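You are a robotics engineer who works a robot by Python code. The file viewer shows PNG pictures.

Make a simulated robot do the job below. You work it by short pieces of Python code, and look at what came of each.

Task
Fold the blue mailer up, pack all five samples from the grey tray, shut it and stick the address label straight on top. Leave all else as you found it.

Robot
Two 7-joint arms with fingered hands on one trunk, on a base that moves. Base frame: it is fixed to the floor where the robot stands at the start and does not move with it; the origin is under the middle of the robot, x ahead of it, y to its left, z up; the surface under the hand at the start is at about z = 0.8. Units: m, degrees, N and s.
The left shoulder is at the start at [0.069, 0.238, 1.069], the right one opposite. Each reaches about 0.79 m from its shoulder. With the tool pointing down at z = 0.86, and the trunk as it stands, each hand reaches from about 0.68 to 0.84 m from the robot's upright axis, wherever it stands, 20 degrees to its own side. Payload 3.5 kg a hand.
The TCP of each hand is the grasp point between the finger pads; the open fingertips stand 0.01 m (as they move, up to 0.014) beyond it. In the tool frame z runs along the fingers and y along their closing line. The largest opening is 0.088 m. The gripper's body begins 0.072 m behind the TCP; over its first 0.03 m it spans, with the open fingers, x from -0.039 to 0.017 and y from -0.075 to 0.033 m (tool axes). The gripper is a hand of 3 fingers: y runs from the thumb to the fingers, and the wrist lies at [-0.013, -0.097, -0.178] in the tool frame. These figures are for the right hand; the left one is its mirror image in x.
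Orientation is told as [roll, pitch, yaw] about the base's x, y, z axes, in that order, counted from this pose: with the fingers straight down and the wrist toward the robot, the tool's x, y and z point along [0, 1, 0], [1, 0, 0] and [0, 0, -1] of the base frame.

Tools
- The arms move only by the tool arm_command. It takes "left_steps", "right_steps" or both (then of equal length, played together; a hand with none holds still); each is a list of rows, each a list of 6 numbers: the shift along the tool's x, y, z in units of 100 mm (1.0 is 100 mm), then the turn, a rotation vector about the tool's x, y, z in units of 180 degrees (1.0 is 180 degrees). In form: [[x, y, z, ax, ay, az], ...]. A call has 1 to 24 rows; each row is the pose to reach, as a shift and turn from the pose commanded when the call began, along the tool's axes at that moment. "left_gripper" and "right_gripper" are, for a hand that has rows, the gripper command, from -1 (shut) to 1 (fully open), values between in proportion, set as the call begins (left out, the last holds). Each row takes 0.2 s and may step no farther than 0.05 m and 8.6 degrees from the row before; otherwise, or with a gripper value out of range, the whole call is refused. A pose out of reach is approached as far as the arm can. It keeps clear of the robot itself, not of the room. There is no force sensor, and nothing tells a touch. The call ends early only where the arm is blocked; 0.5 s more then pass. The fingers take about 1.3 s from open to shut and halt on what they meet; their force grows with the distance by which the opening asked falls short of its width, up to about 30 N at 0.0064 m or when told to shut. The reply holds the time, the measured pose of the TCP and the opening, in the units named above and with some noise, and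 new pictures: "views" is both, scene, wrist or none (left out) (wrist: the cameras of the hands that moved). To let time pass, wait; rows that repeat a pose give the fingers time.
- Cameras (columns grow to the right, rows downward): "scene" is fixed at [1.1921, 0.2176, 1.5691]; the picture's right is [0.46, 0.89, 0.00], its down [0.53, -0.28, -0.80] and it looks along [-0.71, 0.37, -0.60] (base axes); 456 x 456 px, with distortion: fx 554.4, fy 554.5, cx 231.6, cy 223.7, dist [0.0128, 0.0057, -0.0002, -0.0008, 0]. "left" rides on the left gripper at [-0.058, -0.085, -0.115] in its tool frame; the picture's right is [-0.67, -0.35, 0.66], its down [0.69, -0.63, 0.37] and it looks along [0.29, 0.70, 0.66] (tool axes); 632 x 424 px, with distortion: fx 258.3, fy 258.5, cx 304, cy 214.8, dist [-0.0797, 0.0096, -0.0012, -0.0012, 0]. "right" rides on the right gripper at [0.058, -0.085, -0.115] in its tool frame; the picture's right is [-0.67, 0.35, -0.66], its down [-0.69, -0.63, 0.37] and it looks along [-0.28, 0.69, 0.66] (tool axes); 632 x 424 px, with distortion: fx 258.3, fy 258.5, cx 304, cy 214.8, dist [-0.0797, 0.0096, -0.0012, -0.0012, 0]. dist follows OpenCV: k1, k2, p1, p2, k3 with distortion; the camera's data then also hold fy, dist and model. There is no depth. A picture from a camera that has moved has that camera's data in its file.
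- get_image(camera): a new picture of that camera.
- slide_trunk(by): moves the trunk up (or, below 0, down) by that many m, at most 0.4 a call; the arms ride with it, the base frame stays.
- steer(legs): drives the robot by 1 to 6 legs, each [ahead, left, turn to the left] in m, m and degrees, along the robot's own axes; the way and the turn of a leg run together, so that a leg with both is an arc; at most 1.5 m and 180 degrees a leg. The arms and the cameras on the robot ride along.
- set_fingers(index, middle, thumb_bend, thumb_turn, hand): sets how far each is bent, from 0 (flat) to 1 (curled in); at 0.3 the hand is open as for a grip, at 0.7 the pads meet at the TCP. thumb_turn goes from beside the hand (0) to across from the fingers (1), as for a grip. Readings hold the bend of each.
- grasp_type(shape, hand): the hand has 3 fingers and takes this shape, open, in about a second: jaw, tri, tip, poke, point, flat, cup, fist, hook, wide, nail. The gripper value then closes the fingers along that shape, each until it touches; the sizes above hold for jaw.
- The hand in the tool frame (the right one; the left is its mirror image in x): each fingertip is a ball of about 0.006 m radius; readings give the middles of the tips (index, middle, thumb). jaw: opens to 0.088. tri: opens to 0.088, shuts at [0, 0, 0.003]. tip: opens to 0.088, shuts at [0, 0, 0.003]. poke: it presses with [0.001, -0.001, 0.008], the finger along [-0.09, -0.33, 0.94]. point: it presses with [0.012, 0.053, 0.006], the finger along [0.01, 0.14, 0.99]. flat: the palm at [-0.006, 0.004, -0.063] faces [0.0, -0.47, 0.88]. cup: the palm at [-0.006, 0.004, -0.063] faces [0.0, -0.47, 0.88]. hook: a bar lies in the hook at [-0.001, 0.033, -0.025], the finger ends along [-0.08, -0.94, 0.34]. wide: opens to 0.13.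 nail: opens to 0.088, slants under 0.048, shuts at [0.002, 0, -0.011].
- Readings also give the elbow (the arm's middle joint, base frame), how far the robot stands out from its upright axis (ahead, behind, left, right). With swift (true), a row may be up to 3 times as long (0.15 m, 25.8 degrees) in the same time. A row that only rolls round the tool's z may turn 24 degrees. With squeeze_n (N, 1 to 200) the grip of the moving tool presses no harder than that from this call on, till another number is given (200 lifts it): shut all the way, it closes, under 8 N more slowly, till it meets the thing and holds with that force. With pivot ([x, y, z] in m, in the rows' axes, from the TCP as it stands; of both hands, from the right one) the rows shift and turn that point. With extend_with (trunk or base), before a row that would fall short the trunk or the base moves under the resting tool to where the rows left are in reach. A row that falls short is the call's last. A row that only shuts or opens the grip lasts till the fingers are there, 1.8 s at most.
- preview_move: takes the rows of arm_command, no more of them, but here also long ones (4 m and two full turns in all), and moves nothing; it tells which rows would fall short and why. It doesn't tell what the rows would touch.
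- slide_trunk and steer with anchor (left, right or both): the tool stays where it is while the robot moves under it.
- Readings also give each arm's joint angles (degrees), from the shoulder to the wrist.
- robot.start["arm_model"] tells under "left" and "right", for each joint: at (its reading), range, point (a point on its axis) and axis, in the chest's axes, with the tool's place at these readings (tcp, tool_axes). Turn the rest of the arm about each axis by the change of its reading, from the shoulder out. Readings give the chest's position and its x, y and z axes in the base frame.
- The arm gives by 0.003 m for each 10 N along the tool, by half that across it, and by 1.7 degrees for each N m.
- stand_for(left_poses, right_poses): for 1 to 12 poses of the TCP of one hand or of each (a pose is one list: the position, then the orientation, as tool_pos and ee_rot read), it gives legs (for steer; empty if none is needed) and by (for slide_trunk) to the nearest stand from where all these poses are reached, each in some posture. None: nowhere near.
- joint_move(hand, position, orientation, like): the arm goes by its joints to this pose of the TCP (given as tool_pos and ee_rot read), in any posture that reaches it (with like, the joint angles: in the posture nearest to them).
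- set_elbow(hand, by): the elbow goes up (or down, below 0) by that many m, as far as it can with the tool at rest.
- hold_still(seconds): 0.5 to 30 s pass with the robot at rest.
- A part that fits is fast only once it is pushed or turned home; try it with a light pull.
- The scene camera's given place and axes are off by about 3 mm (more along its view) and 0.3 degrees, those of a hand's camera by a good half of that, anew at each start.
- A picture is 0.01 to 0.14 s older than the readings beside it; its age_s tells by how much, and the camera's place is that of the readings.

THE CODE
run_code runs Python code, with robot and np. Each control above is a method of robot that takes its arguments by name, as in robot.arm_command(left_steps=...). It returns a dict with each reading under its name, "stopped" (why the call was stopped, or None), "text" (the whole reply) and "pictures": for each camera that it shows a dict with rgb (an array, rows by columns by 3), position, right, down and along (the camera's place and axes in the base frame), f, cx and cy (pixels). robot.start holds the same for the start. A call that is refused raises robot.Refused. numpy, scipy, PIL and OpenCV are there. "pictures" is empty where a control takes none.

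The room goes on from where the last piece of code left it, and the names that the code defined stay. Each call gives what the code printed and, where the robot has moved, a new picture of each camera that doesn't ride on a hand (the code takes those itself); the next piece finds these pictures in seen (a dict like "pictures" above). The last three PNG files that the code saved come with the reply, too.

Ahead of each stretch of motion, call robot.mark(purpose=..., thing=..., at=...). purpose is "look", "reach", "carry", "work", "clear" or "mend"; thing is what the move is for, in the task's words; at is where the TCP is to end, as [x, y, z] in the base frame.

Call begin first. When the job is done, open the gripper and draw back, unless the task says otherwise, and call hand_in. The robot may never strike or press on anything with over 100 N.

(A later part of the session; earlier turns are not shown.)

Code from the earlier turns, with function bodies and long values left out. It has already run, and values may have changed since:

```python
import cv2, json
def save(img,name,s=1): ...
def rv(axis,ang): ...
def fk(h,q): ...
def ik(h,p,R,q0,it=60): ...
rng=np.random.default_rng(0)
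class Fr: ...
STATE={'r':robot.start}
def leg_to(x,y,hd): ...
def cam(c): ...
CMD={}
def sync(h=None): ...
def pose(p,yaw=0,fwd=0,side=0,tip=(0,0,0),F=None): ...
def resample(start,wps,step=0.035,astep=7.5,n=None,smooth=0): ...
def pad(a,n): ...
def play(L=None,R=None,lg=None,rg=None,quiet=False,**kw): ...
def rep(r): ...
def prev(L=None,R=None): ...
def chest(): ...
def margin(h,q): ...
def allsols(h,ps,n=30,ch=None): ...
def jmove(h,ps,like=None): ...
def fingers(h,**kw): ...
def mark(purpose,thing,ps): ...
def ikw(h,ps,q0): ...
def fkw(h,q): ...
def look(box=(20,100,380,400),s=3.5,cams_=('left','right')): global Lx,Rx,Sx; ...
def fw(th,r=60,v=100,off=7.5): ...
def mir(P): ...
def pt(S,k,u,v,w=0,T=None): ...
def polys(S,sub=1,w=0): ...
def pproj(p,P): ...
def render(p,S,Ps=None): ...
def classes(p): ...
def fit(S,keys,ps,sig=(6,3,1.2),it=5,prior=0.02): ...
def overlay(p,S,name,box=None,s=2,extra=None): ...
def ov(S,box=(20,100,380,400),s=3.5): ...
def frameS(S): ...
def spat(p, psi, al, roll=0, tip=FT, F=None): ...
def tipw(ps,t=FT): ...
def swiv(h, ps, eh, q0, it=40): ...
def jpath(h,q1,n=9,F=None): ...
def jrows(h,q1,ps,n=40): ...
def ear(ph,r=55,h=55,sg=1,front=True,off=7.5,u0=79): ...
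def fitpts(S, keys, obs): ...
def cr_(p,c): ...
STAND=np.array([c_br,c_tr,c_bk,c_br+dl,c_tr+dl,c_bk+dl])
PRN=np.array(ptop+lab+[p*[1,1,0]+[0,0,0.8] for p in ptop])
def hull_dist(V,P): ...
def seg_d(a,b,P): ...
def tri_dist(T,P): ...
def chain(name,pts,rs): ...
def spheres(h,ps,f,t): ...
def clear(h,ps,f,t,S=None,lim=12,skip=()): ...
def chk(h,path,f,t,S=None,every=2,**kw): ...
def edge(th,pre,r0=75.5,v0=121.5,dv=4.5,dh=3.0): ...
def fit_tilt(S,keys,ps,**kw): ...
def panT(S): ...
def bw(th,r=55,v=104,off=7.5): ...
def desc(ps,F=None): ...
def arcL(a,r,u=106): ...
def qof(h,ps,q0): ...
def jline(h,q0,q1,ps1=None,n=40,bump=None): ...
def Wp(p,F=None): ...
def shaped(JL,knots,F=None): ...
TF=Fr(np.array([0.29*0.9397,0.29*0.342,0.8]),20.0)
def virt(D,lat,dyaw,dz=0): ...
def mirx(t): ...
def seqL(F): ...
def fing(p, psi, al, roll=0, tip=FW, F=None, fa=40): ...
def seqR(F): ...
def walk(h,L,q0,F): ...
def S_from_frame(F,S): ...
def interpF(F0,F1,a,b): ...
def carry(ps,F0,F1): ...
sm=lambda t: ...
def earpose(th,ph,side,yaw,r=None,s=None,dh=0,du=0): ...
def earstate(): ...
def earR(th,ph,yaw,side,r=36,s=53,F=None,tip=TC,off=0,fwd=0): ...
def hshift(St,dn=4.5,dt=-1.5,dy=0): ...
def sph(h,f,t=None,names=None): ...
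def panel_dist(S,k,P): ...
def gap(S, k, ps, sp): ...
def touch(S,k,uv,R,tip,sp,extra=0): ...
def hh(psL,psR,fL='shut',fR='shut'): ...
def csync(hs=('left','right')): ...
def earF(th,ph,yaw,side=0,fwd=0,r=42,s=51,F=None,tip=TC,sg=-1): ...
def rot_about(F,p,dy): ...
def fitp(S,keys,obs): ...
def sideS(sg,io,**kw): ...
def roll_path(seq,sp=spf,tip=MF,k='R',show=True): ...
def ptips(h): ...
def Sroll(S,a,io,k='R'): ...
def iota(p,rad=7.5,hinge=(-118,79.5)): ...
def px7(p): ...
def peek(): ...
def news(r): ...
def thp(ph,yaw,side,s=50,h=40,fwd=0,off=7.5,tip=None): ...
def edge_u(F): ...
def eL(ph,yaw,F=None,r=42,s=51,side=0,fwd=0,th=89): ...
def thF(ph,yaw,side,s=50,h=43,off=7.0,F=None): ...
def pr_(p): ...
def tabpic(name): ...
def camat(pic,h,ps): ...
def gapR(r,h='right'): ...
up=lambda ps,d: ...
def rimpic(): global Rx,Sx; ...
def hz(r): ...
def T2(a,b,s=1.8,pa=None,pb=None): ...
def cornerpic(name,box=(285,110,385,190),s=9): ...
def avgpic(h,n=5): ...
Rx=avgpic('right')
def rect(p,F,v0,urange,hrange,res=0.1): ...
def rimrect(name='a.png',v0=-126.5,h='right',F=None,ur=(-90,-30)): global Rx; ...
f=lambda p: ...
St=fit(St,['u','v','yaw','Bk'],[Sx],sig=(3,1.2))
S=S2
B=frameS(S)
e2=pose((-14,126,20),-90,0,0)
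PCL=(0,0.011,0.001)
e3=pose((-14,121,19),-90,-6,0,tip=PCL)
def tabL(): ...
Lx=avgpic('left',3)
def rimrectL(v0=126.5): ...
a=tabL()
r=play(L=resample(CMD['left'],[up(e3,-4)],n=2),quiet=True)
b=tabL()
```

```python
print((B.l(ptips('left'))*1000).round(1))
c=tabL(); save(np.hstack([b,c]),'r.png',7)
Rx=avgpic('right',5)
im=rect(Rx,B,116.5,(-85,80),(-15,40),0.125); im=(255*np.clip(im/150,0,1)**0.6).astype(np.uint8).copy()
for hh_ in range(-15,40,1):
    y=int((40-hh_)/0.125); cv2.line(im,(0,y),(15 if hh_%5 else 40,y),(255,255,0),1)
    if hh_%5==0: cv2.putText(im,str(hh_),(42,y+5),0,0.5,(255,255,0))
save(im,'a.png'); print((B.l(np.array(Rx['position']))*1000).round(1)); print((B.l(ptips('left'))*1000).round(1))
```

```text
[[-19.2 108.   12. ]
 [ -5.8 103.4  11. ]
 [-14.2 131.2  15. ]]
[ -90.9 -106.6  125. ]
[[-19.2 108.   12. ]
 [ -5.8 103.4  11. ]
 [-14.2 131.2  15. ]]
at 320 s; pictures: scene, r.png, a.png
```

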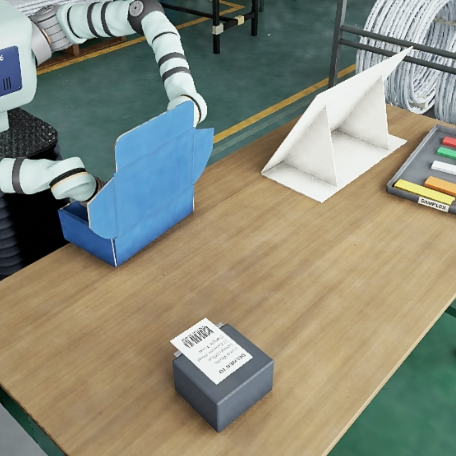

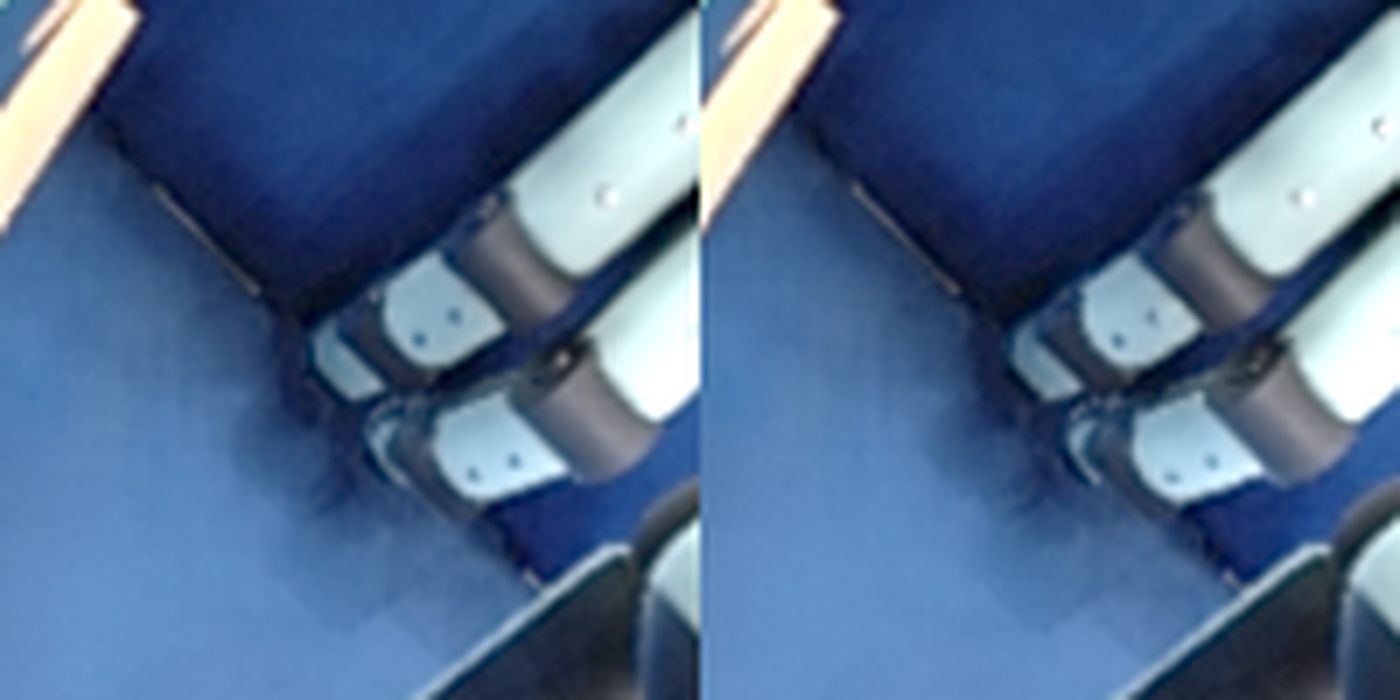

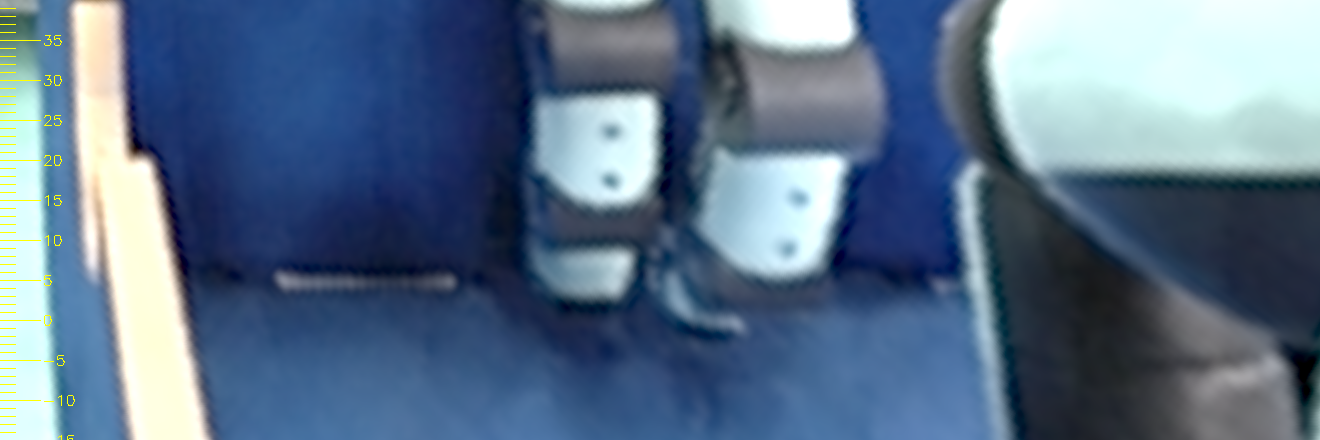

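```python
def strip():
    p=avgpic('right',4); im=rect(p,B,116.5,(-60,-20),(-5,15),0.125)
    g=im[...,0][:,int(13/0.125):int(28/0.125)].mean(1)
    k=g.argmax(); base=np.median(g)
    return (255*np.clip(im/150,0,1)**0.6), round(float(15-k*0.125),2), round(float((g-base)[max(0,k-24):k+24].sum()*0.125),1), round(float(g.max()),1)
s0=strip()
e4=pose((-14,132.3,18),-90,-1.5,0)
mark('work','left inner wall of the mailer (press tabs home)',up(e4,-2))
r=play(L=resample(CMD['left'],[e4],n=2)+resample(e4,[up(e4,-18)],n=5)); news(r); print(gapR(r,'left'))
s1=strip(); print(s0[1:],s1[1:]); save(np.hstack([s0[0],s1[0]]),'r.png',2); save(rimrectL(),'a.png')
```

```text
t 324.7 stopped None base [-0.4069, 0.2395, 20.8] chest [-0.3662, 0.2498, 1.0704]
  left tcp [-14.5 128.8  12.2] err [-0.5 -3.5 12.2] 0.6 w 0.0136 bend [0.54, 0.5, 0.33, 1.0] q [112, 47, -124, 68, -24, 51, 81] elb [-223.  342.  335.]
      tips [[-19.0, 104.0, 8.8], [-5.1, 101.1, 9.7], [-13.4, 129.7, 9.2]]
  right tcp [-20.4 -23.5  10.1] err [ 1.1  0.6 10.1] 1.0 w 0.0001 bend [0.73, 0.73, 0.75, 1.0] q [86, 31, -63, 56, 128, -72, -37] elb [-273. -269.  207.]
      tips [[-25.6, -26.5, 8.6], [-10.2, -26.0, 9.3], [-17.3, -22.2, 10.0]]
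[]
27.1
(4.62, 3.8, 16.8) (3.25, 15.5, 16.0)
cam [-71.4 210.1 127.5]
at 325 s; pictures: scene, r.png, a.png
```

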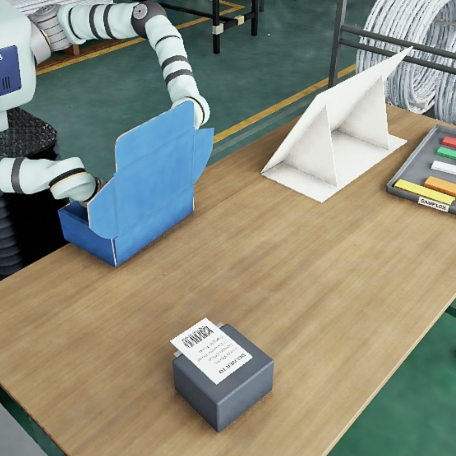

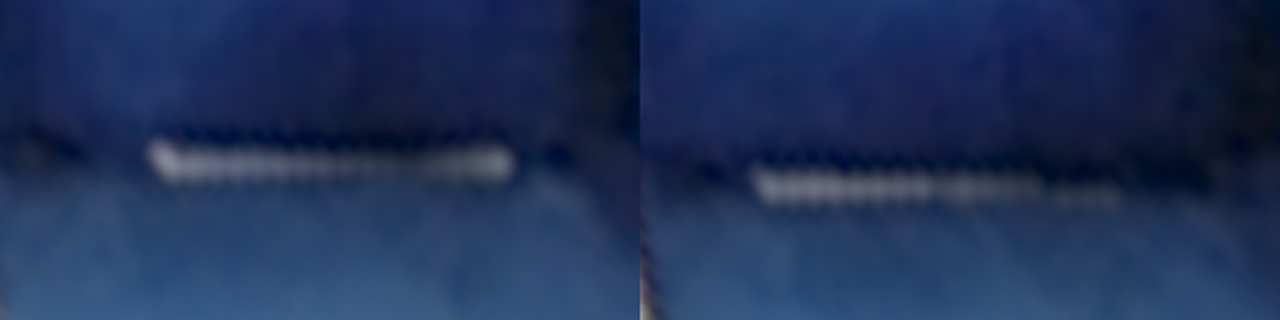

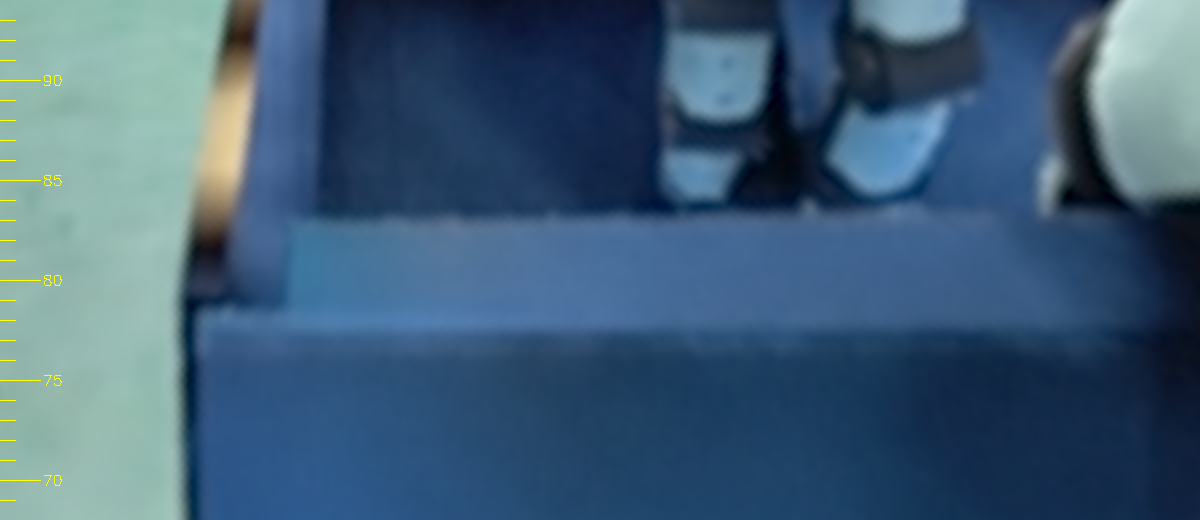

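```python
r=play(L=[up(e4,-8),up(e4,-3)],quiet=True); news(r)
Sx=avgpic('scene',5)
def topview(p,F,nr,tr,h=0,res=1.0):
    ts=np.arange(*tr,res)[::-1]; ns=np.arange(*nr,res)[::-1]
    T,N=np.meshgrid(ts,ns); P=np.c_[N.ravel(),T.ravel(),np.full(T.size,h)]/1000
    q=pproj(p,F.o+P@F.R.T).reshape(*T.shape,2).astype(np.float32)
    im=cv2.remap(p['rgb'].astype(np.float32),q[...,0],q[...,1],cv2.INTER_CUBIC).clip(0,255).astype(np.uint8).copy()
    st=100 if res>=0.6 else 20
    for t in range(int(np.ceil(tr[0]/st)*st),int(tr[1]),st):
        x=int((ts[0]-t)/res); cv2.line(im,(x,0),(x,10),(255,255,0),1); cv2.putText(im,str(t),(x-12,24),0,0.4,(255,255,0))
        for n in range(int(np.ceil(nr[0]/st)*st),int(nr[1]),st): cv2.circle(im,(x,int((ns[0]-n)/res)),1,(255,0,0),-1)
    for n in range(int(np.ceil(nr[0]/st)*st),int(nr[1]),st):
        y=int((ns[0]-n)/res); cv2.line(im,(0,y),(10,y),(255,255,0),1); cv2.putText(im,str(n),(12,y+4),0,0.4,(255,255,0))
    return im
save(topview(Sx,TF,(-100,850),(-100,1600),0,1.3),'a.png'); save(Sx['rgb'][90:260,300:456],'s.png',6)
print('stand',[np.round(TF.l(p)*1000).tolist() for p in (STAND.points if hasattr(STAND,'points') else STAND)])
print('prn',[np.round(TF.l(p)*1000).tolist() for p in (PRN.points if hasattr(PRN,'points') else PRN)])
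x,y,hd=r['robot x, y, heading']; print('robot',TF.l(np.array([x,y,0.8]))*1000,hd-TF.yaw,r['stands out'])
```

```text
[]
stand [[124.0, 750.0, 5.0], [273.0, 750.0, 264.0], [316.0, 751.0, 1.0], [128.0, 1173.0, 5.0], [276.0, 1173.0, 264.0], [320.0, 1174.0, 1.0]]
prn [[451.0, 150.0, 72.0], [460.0, 263.0, 72.0], [569.0, 256.0, 72.0], [557.0, 142.0, 72.0], [421.0, 171.0, 75.0], [428.0, 247.0, 75.0], [542.0, 235.0, 75.0], [535.0, 162.0, 75.0], [451.0, 150.0, 0.0], [460.0, 263.0, 0.0], [569.0, 256.0, 0.0], [557.0, 142.0, 0.0]]
robot [-590.54108532  364.2648022     0.        ] 0.8000000000000007 [0.688, 0.265, 0.408, 0.355]
at 327 s; pictures: scene, a.png, s.png
```

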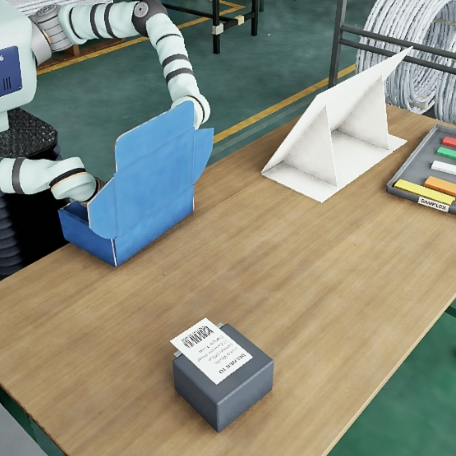

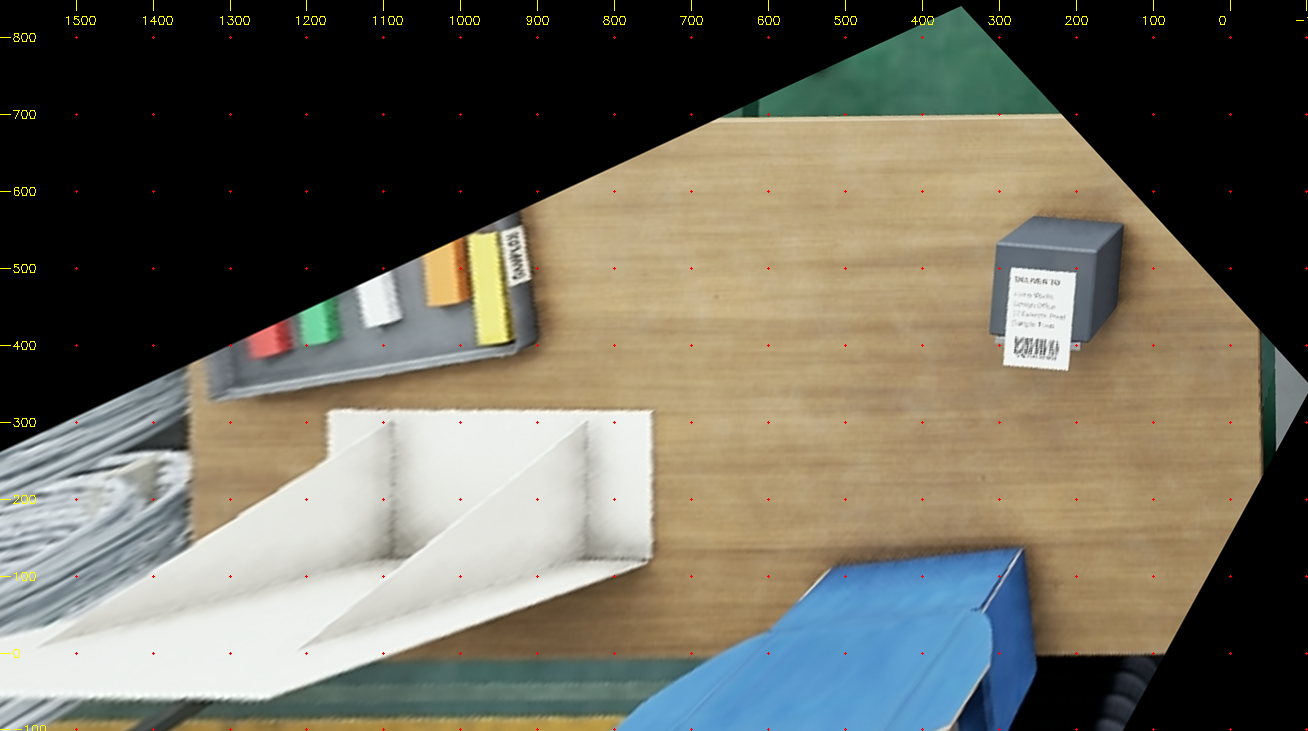

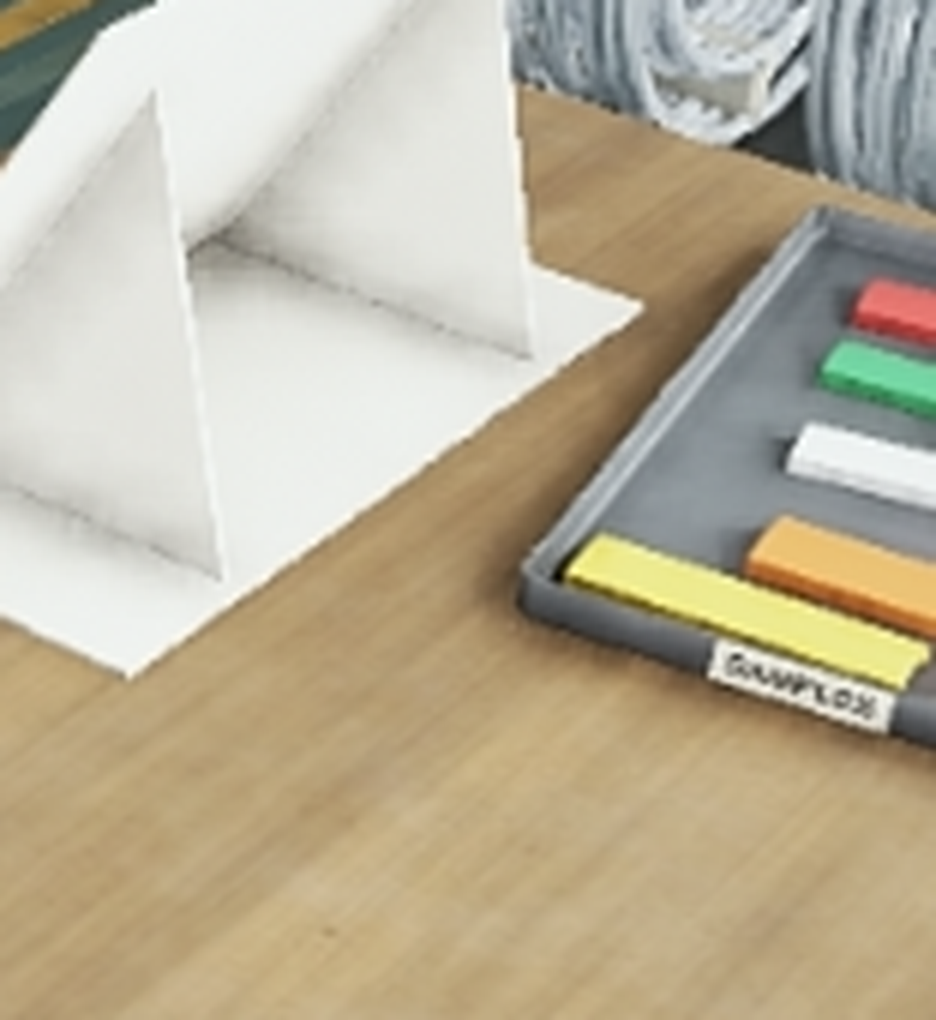

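```python
Lx=avgpic('left',3); Rx=avgpic('right',3)
x,y,hd=STATE['r']['robot x, y, heading']; RB=Fr(np.array([x,y,0.]),hd)
def boxlines(p,F,ext,name,s=1.8,crop=None):
    im=cv2.resize((255*(p['rgb']/255)**0.6).astype(np.uint8),None,fx=s,fy=s,interpolation=cv2.INTER_CUBIC)
    for (x0,x1,y0,y1,z),col in ext:
        P=np.concatenate([np.linspace(a,b,20) for a,b in [((x0,y0,z),(x1,y0,z)),((x1,y0,z),(x1,y1,z)),((x1,y1,z),(x0,y1,z)),((x0,y1,z),(x0,y0,z))]])
        W=F.o+P@F.R.T; d=(W-np.array(p['position'])); ok=(d@np.array(p['along']))/np.linalg.norm(d,axis=1)>0.5
        q=(pproj(p,W)+.5)*s
        for a,b,o1,o2 in zip(q[:-1],q[1:],ok[:-1],ok[1:]):
            if o1 and o2: cv2.line(im,tuple(a.astype(int).tolist()),tuple(b.astype(int).tolist()),col,1)
    if crop: im=im[crop[1]:crop[3],crop[0]:crop[2]]
    save(im,name)
ext=[((-.25,.25,-.25,.25,0.05),(255,0,0)),((-.25,.25,-.25,.25,0.2),(255,255,0)),((-.2,.2,-.2,.2,0.5),(0,255,255)),((-.2,.2,-.2,.2,0.8),(255,0,255))]
boxlines(Lx,RB,ext,'l.png'); boxlines(Rx,RB,ext,'r.png'); boxlines(Sx,RB,ext,'s.png',s=3,crop=(0,0,800,1000))
print(robot.start['arm_model']['left'])
```

```text
{'at': [-49.77, 80.64, 106.92, 129.17, 142.8, -107.72, 61.4], 'range': [[-66.0, 170.0], [-23.0, 147.0], [-147.0, 147.0], [2.0, 144.0], [-164.0, 164.0], [-164.0, 164.0], [-172.0, 172.0]], 'point': [[0.0368, 0.1712, 0.0009], [0.0216, 0.2365, 0.0078], [-0.0093, 0.3214, 0.0068], [-0.0679, 0.5247, 0.0296], [-0.0145, 0.5073, 0.1074], [0.0972, 0.4188, 0.2395], [0.1401, 0.4189, 0.2051]], 'axis': [[0.0012, -0.9549, -0.2971], [0.6477, 0.2271, -0.7273], [0.3416, -0.9398, 0.0108], [0.8179, 0.2916, -0.4961], [-0.5748, 0.4554, -0.6799], [-0.866, -0.4138, -0.2806], [-0.7798, -0.0013, 0.6261]], 'slides': [False, False, False, False, False, False, False], 'tcp': [0.2348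, 0.4064, 0.091], 'tool_axes': [[0.0001, 1.0, 0.0023], [0.9693, -0.0007, 0.246], [0.246, 0.0022, -0.9693]]}
at 330 s; pictures: l.png, r.png, s.png
```

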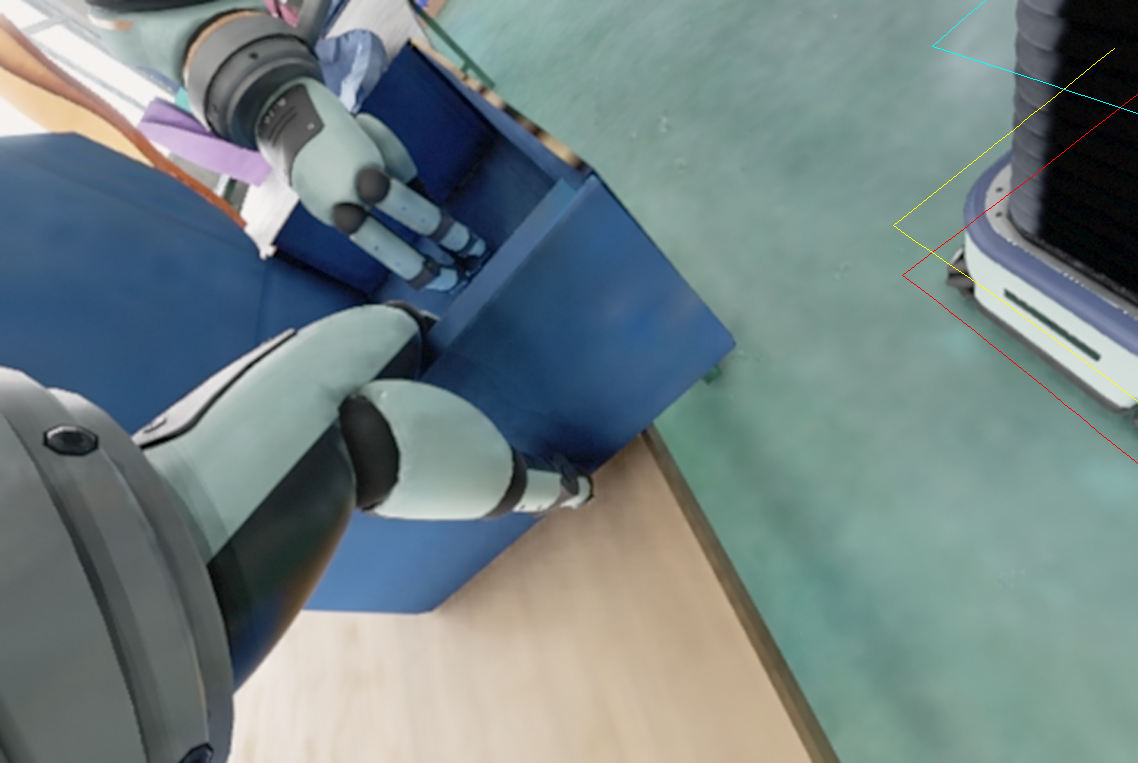

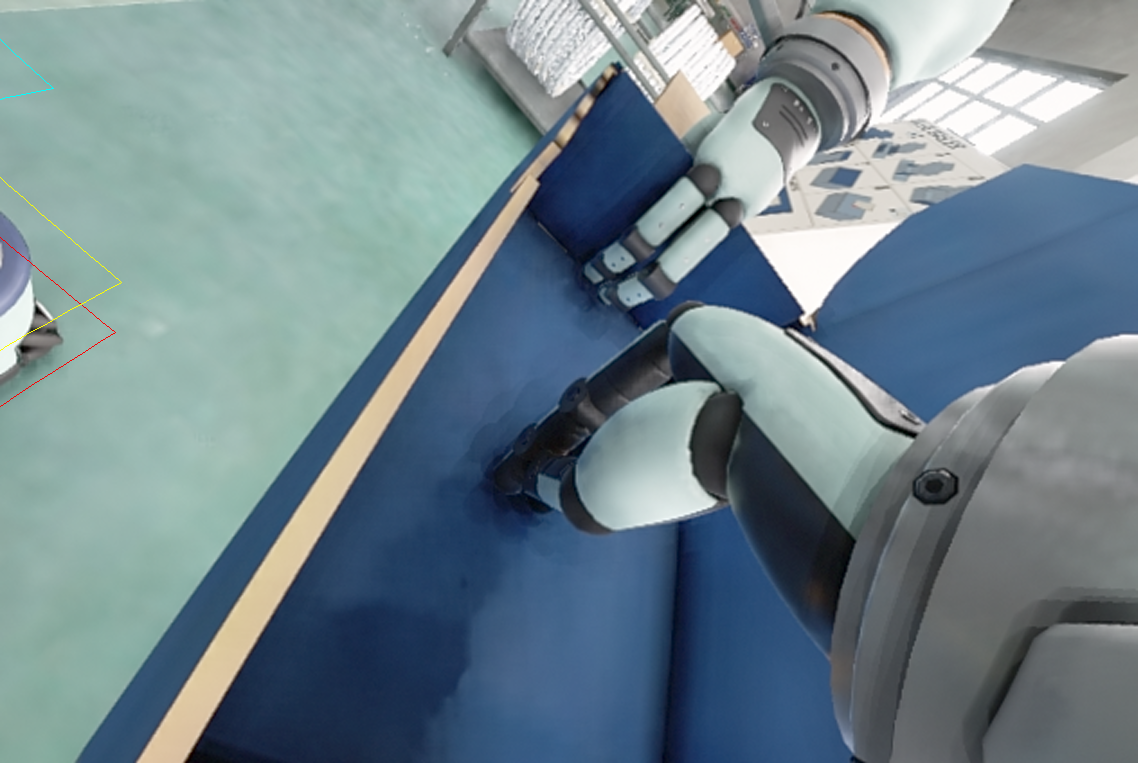

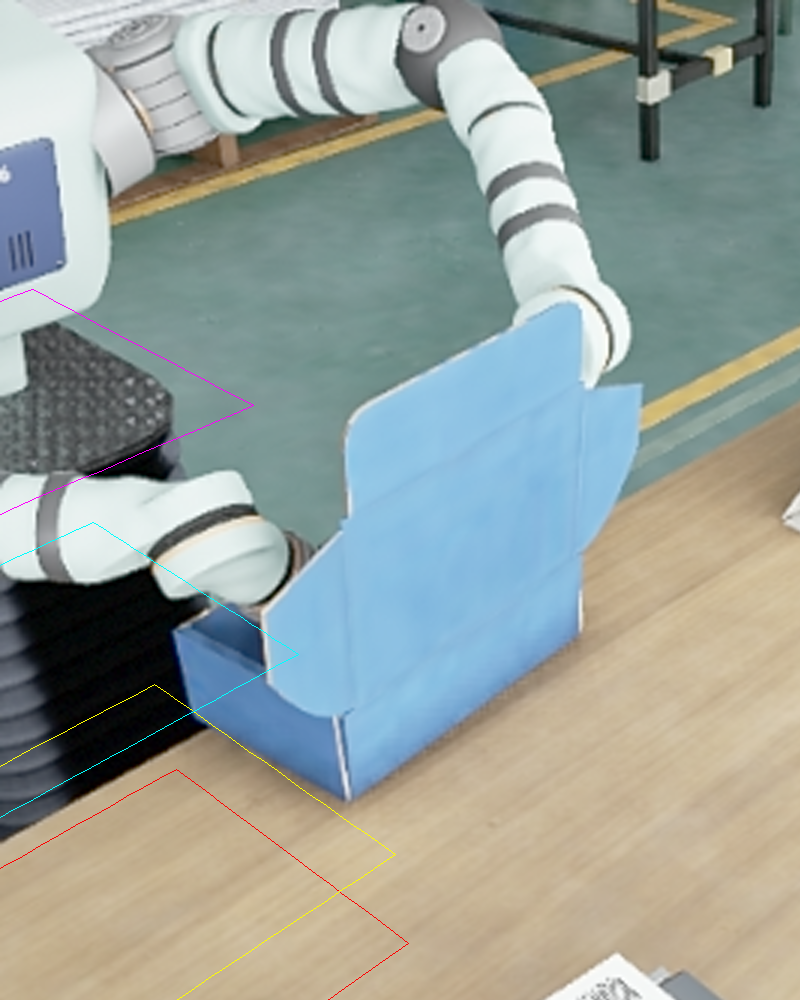

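```python
ext=[((-.15,.15,-.15,.15,0.78),(255,0,0)),((-.16,.16,-.14,.14,0.74),(255,255,0))]
boxlines(Sx,RB,ext,'s.png',s=4,crop=(0,200,500,900))
ext=[((-.15,.15,-.15,.15,0.2),(255,0,0)),((-.15,.15,-.15,.15,0.45),(255,0,0)),((-.2,.2,-.2,.2,0.05),(255,255,0))]
boxlines(Lx,RB,ext,'l.png',s=3,crop=(1400,0,1896,800))
def chestat(n,t,hd,dz=0,pitch=14,xo=0.045):
    F=Fr(TF.w(np.array([n,t,0])/1000)*[1,1,0],TF.yaw+hd)
    return F.w(np.array([xo,0,1.069+dz])),F.R@rv([0,1,0],pitch)
def armclear(h,q,ch,hulls=(STAND,)):
    cp,cr=ch; P=cp+fk(h,q)[2]@cr.T
    segs=[(P[1],P[3],0.06),(P[3],P[5],0.05),(P[5],P[6],0.05)]
    return min(float((hull_dist(H,np.linspace(a,b,9))-r_).min()) for H in hulls for a,b,r_ in segs)*1000,P
def bestsol(h,ps,ch,n=10,q0=None):
    out=[]
    cp,cr=ch; seeds=[np.array(q0)] if q0 is not None else []
    seeds+=[np.array([rng.uniform(60,150),rng.uniform(20,120),rng.uniform(-140,-80),rng.uniform(20,120),rng.uniform(-60,60),rng.uniform(-40,80),rng.uniform(-20,100)]) for _ in range(n)]
    for s in seeds:
        q,ok=ik(h,cr.T@(ps[0]-cp),cr.T@ps[1],s,it=30)
        if ok: out.append((round(armclear(h,q,ch)[0]),round(margin(h,q)),q))
    return max(out,key=lambda o:min(o[0],o[1]*4+20)) if out else None
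import time; t0=time.time()
for (n0,t0_,hd,dz,pit,xo) in [(-215,950,-90,0,14,.045),(-235,950,-60,0,14,.045),(-235,950,-45,0,14,.045),(-235,950,-60,0.12,14,.045),(-235,950,-60,0.12,3,.01),(-235,950,-45,0.12,8,.03),(-235,900,-35,0.12,8,.03)]:
    ch=chestat(n0,t0_,hd,dz,pit,xo); o=[]
    for nm,p,yaw,fwd,side in [('yel',(470,945,20),-82,0,15),('whi',(470,1085,20),-82,0,15),('red',(445,1230,20),-82,-10,15),('box0',(110,500,30),-5,0,0),('box45',(110,500,30),-45,0,0)]:
        b=bestsol('left',pose(p,yaw,fwd,side,F=TF),ch,n=6); o.append((nm,None if b is None else (b[0],b[1])))
    print((n0,t0_,hd,dz,pit),o)
print(time.time()-t0)
```

```text
(-215, 950, -90, 0, 14) [('yel', (38, 13)), ('whi', (-19, 23)), ('red', None), ('box0', (121, 13)), ('box45', (81, 10))]
(-235, 950, -60, 0, 14) [('yel', (19, 22)), ('whi', None), ('red', (26, 9)), ('box0', (179, 5)), ('box45', (111, 22))]
(-235, 950, -45, 0, 14) [('yel', (-1, 14)), ('whi', (9, 2)), ('red', (68, 19)), ('box0', (185, 15)), ('box45', (150, 18))]
(-235, 950, -60, 0.12, 14) [('yel', (52, 12)), ('whi', (46, 14)), ('red', (40, 27)), ('box0', (197, 10)), ('box45', (161, 13))]
(-235, 950, -60, 0.12, 3) [('yel', (46, 15)), ('whi', (31, 44)), ('red', (48, 44)), ('box0', (160, 23)), ('box45', (119, 28))]
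(-235, 950, -45, 0.12, 8) [('yel', (40, 16)), ('whi', (33, 10)), ('red', (65, 26)), ('box0', (121, 19)), ('box45', (98, 33))]
(-235, 900, -35, 0.12, 8) [('yel', (27, 20)), ('whi', (17, 17)), ('red', (57, 50)), ('box0', (120, 15)), ('box45', (102, 28))]
3.889937400817871
at 330 s; pictures: s.png, l.png
```

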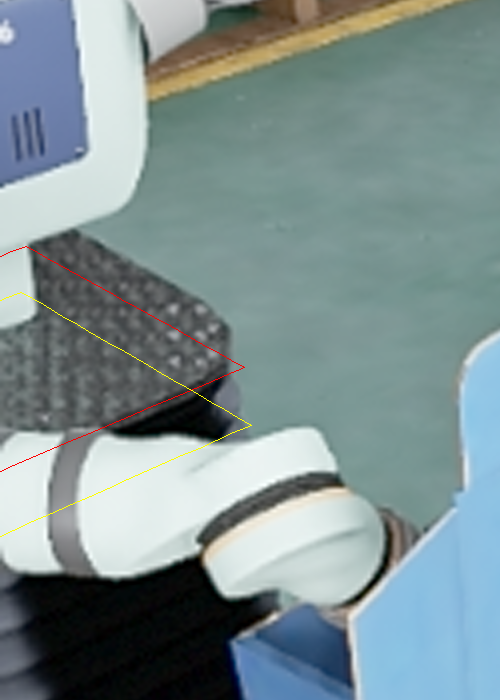

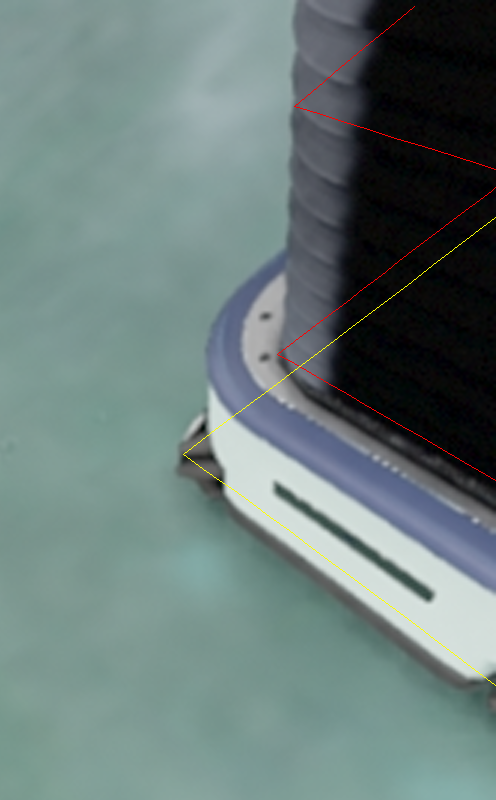

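```python
St.update(sL=90,rollL=180,eFL=90,eBL=90,F=89)
Sx=cam('scene'); St=fit(St,['u','v','yaw','Bk'],[Sx],sig=(3,1.2)); S=hshift(St); B=frameS(S); print(TF.l(B.o)*1000,B.yaw-TF.yaw)
def rigid(ps,F0,F1): return (F1.o+F1.R@F0.R.T@(ps[0]-F0.o),F1.R@F0.R.T@ps[1])
def Fmix(F0,F1,s): return Fr(F0.o+(F1.o-F0.o)*s,F0.yaw+(F1.yaw-F0.yaw)*s)
B1=Fr(TF.w(np.array([118,455,0])/1000),TF.yaw)
r=STATE['r']; rep(r)
pr=(np.array(r['right_tool_pos'])+[0,0,-0.0035],CMD['right'][1]); pl=(np.array(r['left_tool_pos'])+[0,0,0.0005],CMD['left'][1])
ss=[0.1,0.28,0.5,0.72,0.9,1.0]
Lp=[rigid(pl,B,Fmix(B,B1,s)) for s in ss]; Rp=[rigid(pr,B,Fmix(B,B1,s)) for s in ss]
prev(L=Lp,R=Rp); print(clear('left',Lp[-1],'shut','shut'))
print(walk('left',list(enumerate(Lp)),r['left_joint angles'],TF)[-1]); print(walk('right',list(enumerate(Rp)),r['right_joint angles'],TF)[-1])
```

```text
{'u': -107.0, 'v': 18.8, 'yaw': -16.5, 'F': 89.0, 'h': 0.0, 'rx': 0.0, 'ry': 0.0, 'Bk': 83.2, 'eFL': 90.0, 'eFR': 90.0, 'eBL': 90.0, 'lid': 0.0, 'eBR': 90.9, 'sR': 90.0, 'rollR': 180.0, 'sL': 90.0, 'rollL': 180.0} 24
[ 50.30881962 383.43458383   0.        ] 6.531680694174295
t 325.6 stopped None base [-0.407, 0.2395, 20.8] chest [-0.3639, 0.2515, 1.0688]
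  left tcp [-15.7 134.8  14.7] err [-0.6 -0.6 -0.3] 0.3 w 0.0136 bend [0.53, 0.5, 0.34, 1.0] q [113, 48, -125, 70, -24, 51, 82] elb [-223.  350.  340.]
      tips [[-20.1, 110.1, 11.0], [-6.4, 107.4, 11.2], [-14.9, 135.4, 11.7]]
  right tcp [-20.3 -20.4  10.1] err [ 1.3  0.7 10.1] 0.8 w 0.0001 bend [0.73, 0.73, 0.75, 1.0] q [86, 31, -64, 57, 128, -72, -36] elb [-270. -269.  207.]
      tips [[-25.4, -23.4, 8.6], [-10.0, -22.8, 9.3], [-17.2, -19.1, 10.0]]
left hand would fall short: row 5, 6 (row 5: the arm is stretched; short by 0.018 m and 1.0 degrees; the last pose is in reach with the trunk moved by -0.15 m; with extend_with the robot looks for a place from which the rows are in reach)
right hand would fall short: row 4, 5, 6 (row 4: the arm is stretched; short by 0.01 m and 1.0 degrees; the last pose is in reach with the trunk moved by -0.15 m; with extend_with the robot looks for a place from which the rows are in reach)
left fingertips at the last pose, as now bent (base frame): [[0.171, 0.663, 0.811], [0.185, 0.665, 0.811], [0.168, 0.689, 0.812]]
right fingertips at the last pose, as now bent (base frame): [[0.211, 0.537, 0.806], [0.225, 0.544, 0.807], [0.217, 0.545, 0.808]]
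table:mid 11,midtip 6,idxtip 6,thtip 6
(5, [96, 33, -108, 16, -48, 93, 54], False, 14, [-194, 648, 244])
(5, [99, 12, -87, 23, 152, -64, -48], False, 12, [-191, 200, 235])
at 335 s; pictures: scene
```

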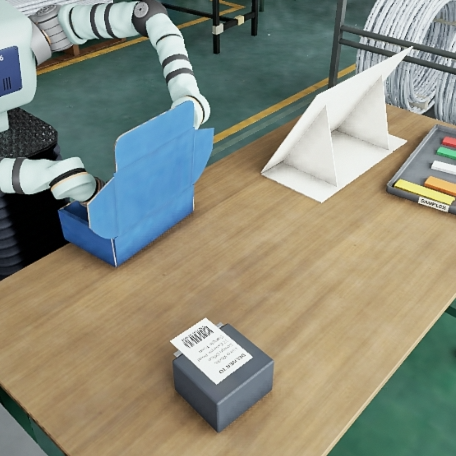

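```python
x,y,hd=STATE['r']['robot x, y, heading']
pb=B1.o+B1.R@B.R.T@(np.array([x,y,0.8])-B.o); hb=hd+B1.yaw-B.yaw
leg=leg_to(pb[0],pb[1],hb); print(leg)
mark('carry','blue mailer (slide it fully onto the table)',Lp[-1])
r=play(L=[pl],R=[pr],lg=-1,squeeze_n=12,quiet=True); news(r)
r=robot.steer(legs=[leg]); STATE['r']=r; news(r); sync()
Sx=cam('scene'); St=S_from_frame(Fr(B1.o-TF.R@np.array([4.5,-1.5,0])/1000,B1.yaw),St); St=fit(St,['u','v','yaw','Bk'],[Sx],sig=(4,1.2)); S=hshift(St); B=frameS(S); print(TF.l(B.o)*1000,B.yaw-TF.yaw)
rep(r); overlay(Sx,St,'s.png',box=(60,60,340,300),s=4.2)
```

```text
[0.06341935381892261, 0.14753164023792975, -6.531680694174298]
[]
[]
{'u': -22.2, 'v': 56.4, 'yaw': -24.7, 'F': 89.0, 'h': 0.0, 'rx': 0.0, 'ry': 0.0, 'Bk': 83.4, 'eFL': 90.0, 'eFR': 90.0, 'eBL': 90.0, 'lid': 0.0, 'eBR': 90.9, 'sR': 90.0, 'rollR': 180.0, 'sL': 90.0, 'rollL': 180.0} 10
[113.61269315 451.16029987   0.        ] -1.7004663701011076
t 337.7 stopped None base [-0.3879, 0.3928, 14.5] chest [-0.3459, 0.4071, 1.0689]
  left tcp [-14.6 136.5  16.3] err [0. 0. 0.] 0.0 w 0.0087 bend [0.57, 0.56, 0.32, 1.0] q [113, 48, -125, 70, -24, 51, 82] elb [-231.  346.  344.]
      tips [[-19.3, 116.7, 12.2], [-4.9, 115.2, 14.1], [-14.2, 133.3, 14.6]]
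  right tcp [-15.3 -15.2  11.3] err [0. 0. 0.] 0.0 w 0.0001 bend [0.72, 0.72, 0.7, 1.0] q [86, 31, -63, 56, 128, -72, -36] elb [-259. -274.  208.]
      tips [[-20.5, -15.5, 9.7], [-5.4, -16.6, 9.7], [-12.8, -13.1, 10.8]]
at 338 s; pictures: scene, s.png
```

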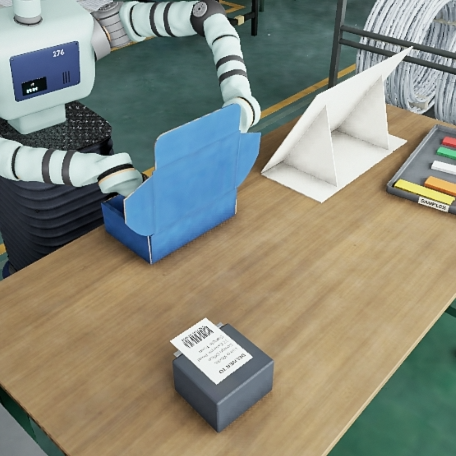

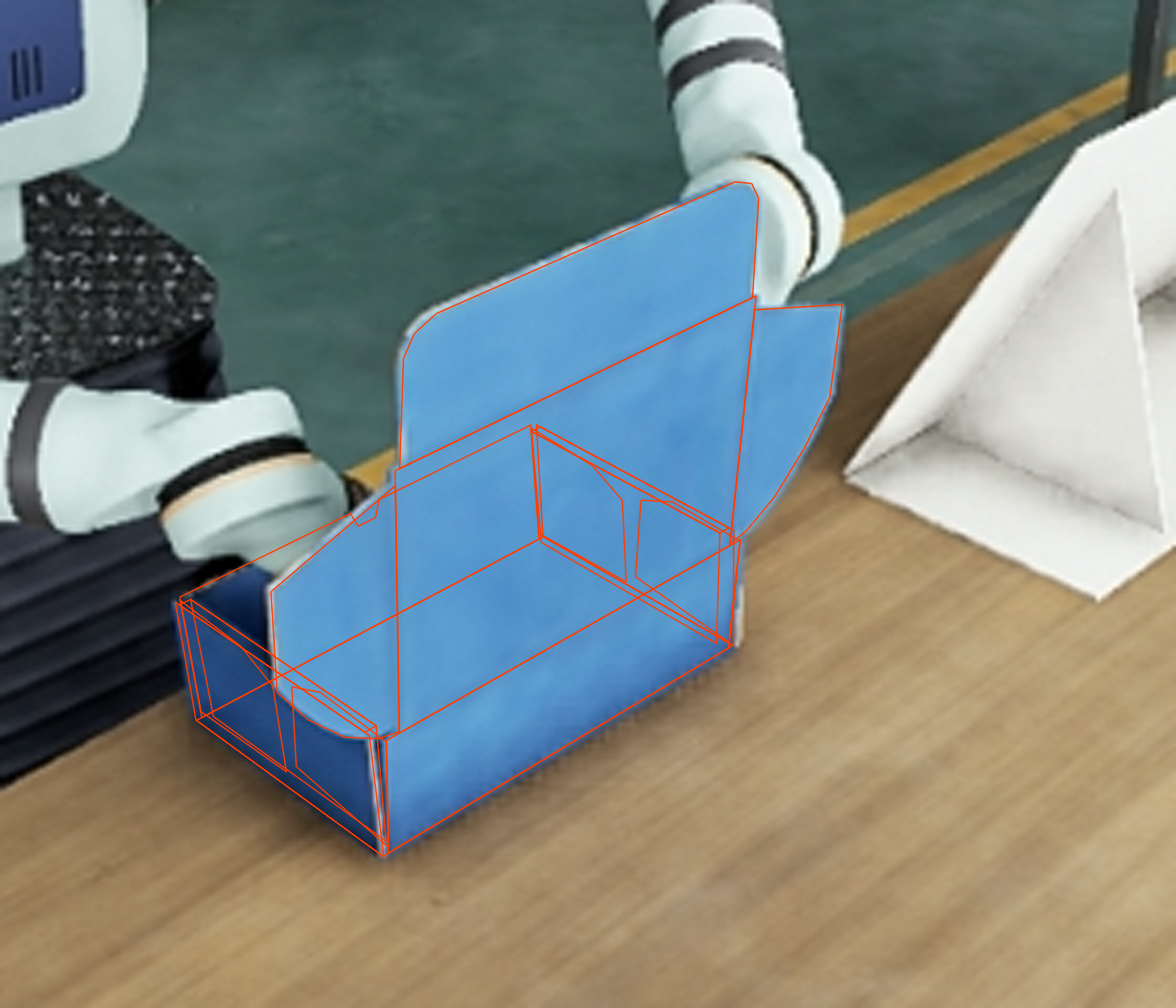

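```python
def swivel(h,ps,ch,q0,nst=14,st=8):
    # sweep the self-motion both ways; returns list of (q, elbow z)
    cp,cr=ch; p,R=cr.T@(ps[0]-cp),cr.T@ps[1]; out=[]
    q,ok=ik(h,p,R,q0,it=40)
    if not ok: return []
    out.append(q)
    for sg in (1,-1):
        qq=q.copy(); last=None
        for i in range(nst):
            P_,R_,pts,axs=fk(h,qq); J=np.r_[np.cross(axs,P_-pts).T,0.3*axs.T]; nv=np.linalg.svd(J)[2][-1]
            if last is None: nv=nv*sg*np.sign(nv[0]+1e-9)
            elif nv@last<0: nv=-nv
            last=nv; q2,ok=ik(h,p,R,qq+st*nv,it=10)
            if not ok or np.abs(q2-qq).max()<0.5: break
            qq=q2; out.append(qq)
    return out
def evalst(st,targets):
    ch=chestat(*st); o=[]
    for nm,ps in targets:
        b=bestsol('left',ps,ch,n=4,q0=[120,70,-120,70,-10,30,60])
        if b is None: o.append((nm,None)); continue
        Q=swivel('left',ps,ch,b[2],nst=8,st=12); C=[armclear('left',q,ch)[0] for q in Q]
        k=int(np.argmax([min(c,margin('left',q)*4+20) for c,q in zip(C,Q)]))
        o.append((nm,round(C[k]),round(margin('left',Q[k])),'el',int(Q[k][3]),'%d/%d'%(sum(c>20 for c in C),len(C))))
    return o
TG=[('yel',pose((470,945,20),-82,-5,10,F=TF)),('whi',pose((470,1085,20),-82,-5,10,F=TF)),('red',pose((445,1230,20),-82,-15,10,F=TF)),('box',pose((120,400,20),-90,0,0,F=TF))]
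for st in [(-255,900,-60,0.12,8,.03),(-255,900,-60,0.18,8,.03),(-255,900,-60,0.25,8,.03),(-240,920,-75,0.12,8,.03),(-240,920,-75,0.18,8,.03),(-205,950,-90,0.12,8,.03),(-205,950,-90,0.18,8,.03),(-260,880,-45,0.18,8,.03)]:
    print(st,evalst(st,TG))
```

```text
(-255, 900, -60, 0.12, 8, 0.03) [('yel', 51, 9, 'el', 77, '11/11'), ('whi', 42, 8, 'el', 62, '11/11'), ('red', 15, 39, 'el', 46, '0/17'), ('box', 117, 21, 'el', 72, '16/16')]
(-255, 900, -60, 0.18, 8, 0.03) [('yel', 58, 14, 'el', 68, '13/13'), ('whi', 42, 16, 'el', 51, '11/11'), ('red', 4, 27, 'el', 29, '0/17'), ('box', 115, 28, 'el', 61, '17/17')]
(-255, 900, -60, 0.25, 8, 0.03) [('yel', 54, 11, 'el', 51, '14/14'), ('whi', 15, 22, 'el', 24, '0/12'), ('red', None), ('box', 138, 31, 'el', 40, '17/17')]
(-240, 920, -75, 0.12, 8, 0.03) [('yel', 64, 14, 'el', 81, '11/11'), ('whi', None), ('red', None), ('box', 111, 26, 'el', 87, '11/16')]
(-240, 920, -75, 0.18, 8, 0.03) [('yel', 69, 21, 'el', 72, '13/13'), ('whi', 47, 50, 'el', 52, '13/17'), ('red', -17, 12, 'el', 14, '0/17'), ('box', 127, 27, 'el', 78, '14/16')]
(-205, 950, -90, 0.12, 8, 0.03) [('yel', None), ('whi', 60, 14, 'el', 66, '11/13'), ('red', 19, 11, 'el', 41, '0/14'), ('box', 120, 24, 'el', 97, '11/13')]
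(-205, 950, -90, 0.18, 8, 0.03) [('yel', 80, 37, 'el', 78, '16/16'), ('whi', 58, 22, 'el', 55, '14/14'), ('red', None), ('box', 140, 28, 'el', 88, '12/14')]
(-260, 880, -45, 0.18, 8, 0.03) [('yel', 45, 7, 'el', 60, '10/11'), ('whi', 30, 4, 'el', 46, '6/12'), ('red', 4, 26, 'el', 27, '0/17'), ('box', 130, 27, 'el', 36, '15/15')]
at 338 s; pictures: none, as the robot has not moved
```

```python
def TGs(side): return [('yel',pose((470,945,20),-82,0,side,F=TF)),('whi',pose((465,1085,20),-82,0,side,F=TF)),('grn',pose((450,1160,20),-82,0,side,F=TF)),('red',pose((440,1225,20),-82,0,side,F=TF)),('box',pose((120,400,20),-90,8,0,F=TF))]
for st in [(-255,1000,-60,0.12,8,.03),(-255,1000,-60,0.18,8,.03),(-255,1050,-60,0.15,8,.03),(-240,1020,-75,0.15,8,.03),(-240,1080,-75,0.15,8,.03),(-205,1050,-90,0.15,8,.03),(-205,1110,-90,0.15,8,.03),(-260,980,-45,0.15,8,.03)]:
    for side in (0,15): print(st,side,evalst(st,TGs(side)))
```

```text
(-255, 1000, -60, 0.12, 8, 0.03) 0 [('yel', 58, 13, 'el', 68, '13/13'), ('whi', 49, 14, 'el', 63, '11/11'), ('grn', 45, 38, 'el', 58, '15/15'), ('red', 54, 48, 'el', 49, '10/10'), ('box', 108, 25, 'el', 31, '15/15')]
(-255, 1000, -60, 0.12, 8, 0.03) 15 [('yel', 44, 10, 'el', 83, '10/10'), ('whi', 36, 9, 'el', 79, '10/10'), ('grn', 49, 17, 'el', 74, '17/17'), ('red', 77, 15, 'el', 66, '16/16'), ('box', 109, 24, 'el', 31, '15/15')]
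(-255, 1000, -60, 0.18, 8, 0.03) 0 [('yel', 62, 13, 'el', 58, '11/11'), ('whi', 51, 11, 'el', 52, '14/15'), ('grn', 40, 45, 'el', 47, '17/17'), ('red', 51, 30, 'el', 32, '16/17'), ('box', None)]
(-255, 1000, -60, 0.18, 8, 0.03) 15 [('yel', 51, 12, 'el', 74, '16/16'), ('whi', 43, 7, 'el', 69, '14/17'), ('grn', 46, 37, 'el', 65, '16/16'), ('red', 84, 31, 'el', 56, '17/17'), ('box', None)]
(-255, 1050, -60, 0.15, 8, 0.03) 0 [('yel', 60, 14, 'el', 62, '12/12'), ('whi', 57, 11, 'el', 63, '10/10'), ('grn', 69, 43, 'el', 60, '17/17'), ('red', 98, 39, 'el', 54, '16/16'), ('box', None)]
(-255, 1050, -60, 0.15, 8, 0.03) 15 [('yel', 48, 11, 'el', 77, '17/17'), ('whi', 44, 8, 'el', 78, '13/13'), ('grn', 68, 30, 'el', 76, '17/17'), ('red', 104, 23, 'el', 70, '17/17'), ('box', None)]
(-240, 1020, -75, 0.15, 8, 0.03) 0 [('yel', 76, 15, 'el', 70, '13/13'), ('whi', 61, 39, 'el', 62, '14/14'), ('grn', 44, 51, 'el', 55, '15/15'), ('red', 35, 31, 'el', 40, '5/11'), ('box', 106, 23, 'el', 54, '17/17')]
(-240, 1020, -75, 0.15, 8, 0.03) 15 [('yel', 59, 12, 'el', 84, '16/16'), ('whi', 50, 22, 'el', 77, '11/11'), ('grn', 40, 5, 'el', 70, '16/16'), ('red', 46, 24, 'el', 61, '8/11'), ('box', 109, 21, 'el', 54, '17/17')]
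(-240, 1080, -75, 0.15, 8, 0.03) 0 [('yel', 77, 14, 'el', 71, '11/11'), ('whi', 70, 20, 'el', 68, '11/11'), ('grn', 68, 17, 'el', 64, '16/16'), ('red', None), ('box', None)]
(-240, 1080, -75, 0.15, 8, 0.03) 15 [('yel', 59, 12, 'el', 84, '11/11'), ('whi', 54, 11, 'el', 82, '12/12'), ('grn', 56, 11, 'el', 79, '17/17'), ('red', 76, 15, 'el', 73, '16/16'), ('box', None)]
(-205, 1050, -90, 0.15, 8, 0.03) 0 [('yel', 90, 43, 'el', 78, '17/17'), ('whi', 76, 26, 'el', 67, '16/16'), ('grn', 57, 22, 'el', 58, '13/15'), ('red', 41, 6, 'el', 41, '11/16'), ('box', 103, 25, 'el', 69, '12/13')]
(-205, 1050, -90, 0.15, 8, 0.03) 15 [('yel', 68, 43, 'el', 91, '12/12'), ('whi', 61, 26, 'el', 81, '12/12'), ('grn', None), ('red', None), ('box', 106, 24, 'el', 69, '12/15')]
(-205, 1110, -90, 0.15, 8, 0.03) 0 [('yel', 90, 45, 'el', 80, '17/17'), ('whi', 83, 34, 'el', 74, '16/16'), ('grn', 72, 17, 'el', 69, '11/11'), ('red', 70, 14, 'el', 60, '13/14'), ('box', 109, 21, 'el', 42, '17/17')]
(-205, 1110, -90, 0.15, 8, 0.03) 15 [('yel', None), ('whi', 63, 47, 'el', 88, '15/15'), ('grn', 55, 15, 'el', 83, '14/14'), ('red', None), ('box', 108, 22, 'el', 42, '17/17')]
(-260, 980, -45, 0.15, 8, 0.03) 0 [('yel', 40, 11, 'el', 51, '7/7'), ('whi', 35, 6, 'el', 50, '8/13'), ('grn', 44, 46, 'el', 48, '14/14'), ('red', 72, 37, 'el', 38, '14/14'), ('box', None)]
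(-260, 980, -45, 0.15, 8, 0.03) 15 [('yel', 36, 5, 'el', 69, '10/15'), ('whi', 29, 4, 'el', 69, '7/15'), ('grn', 56, 61, 'el', 67, '17/17'), ('red', 98, 53, 'el', 60, '17/17'), ('box', None)]
at 338 s; pictures: none, as the robot has not moved
```

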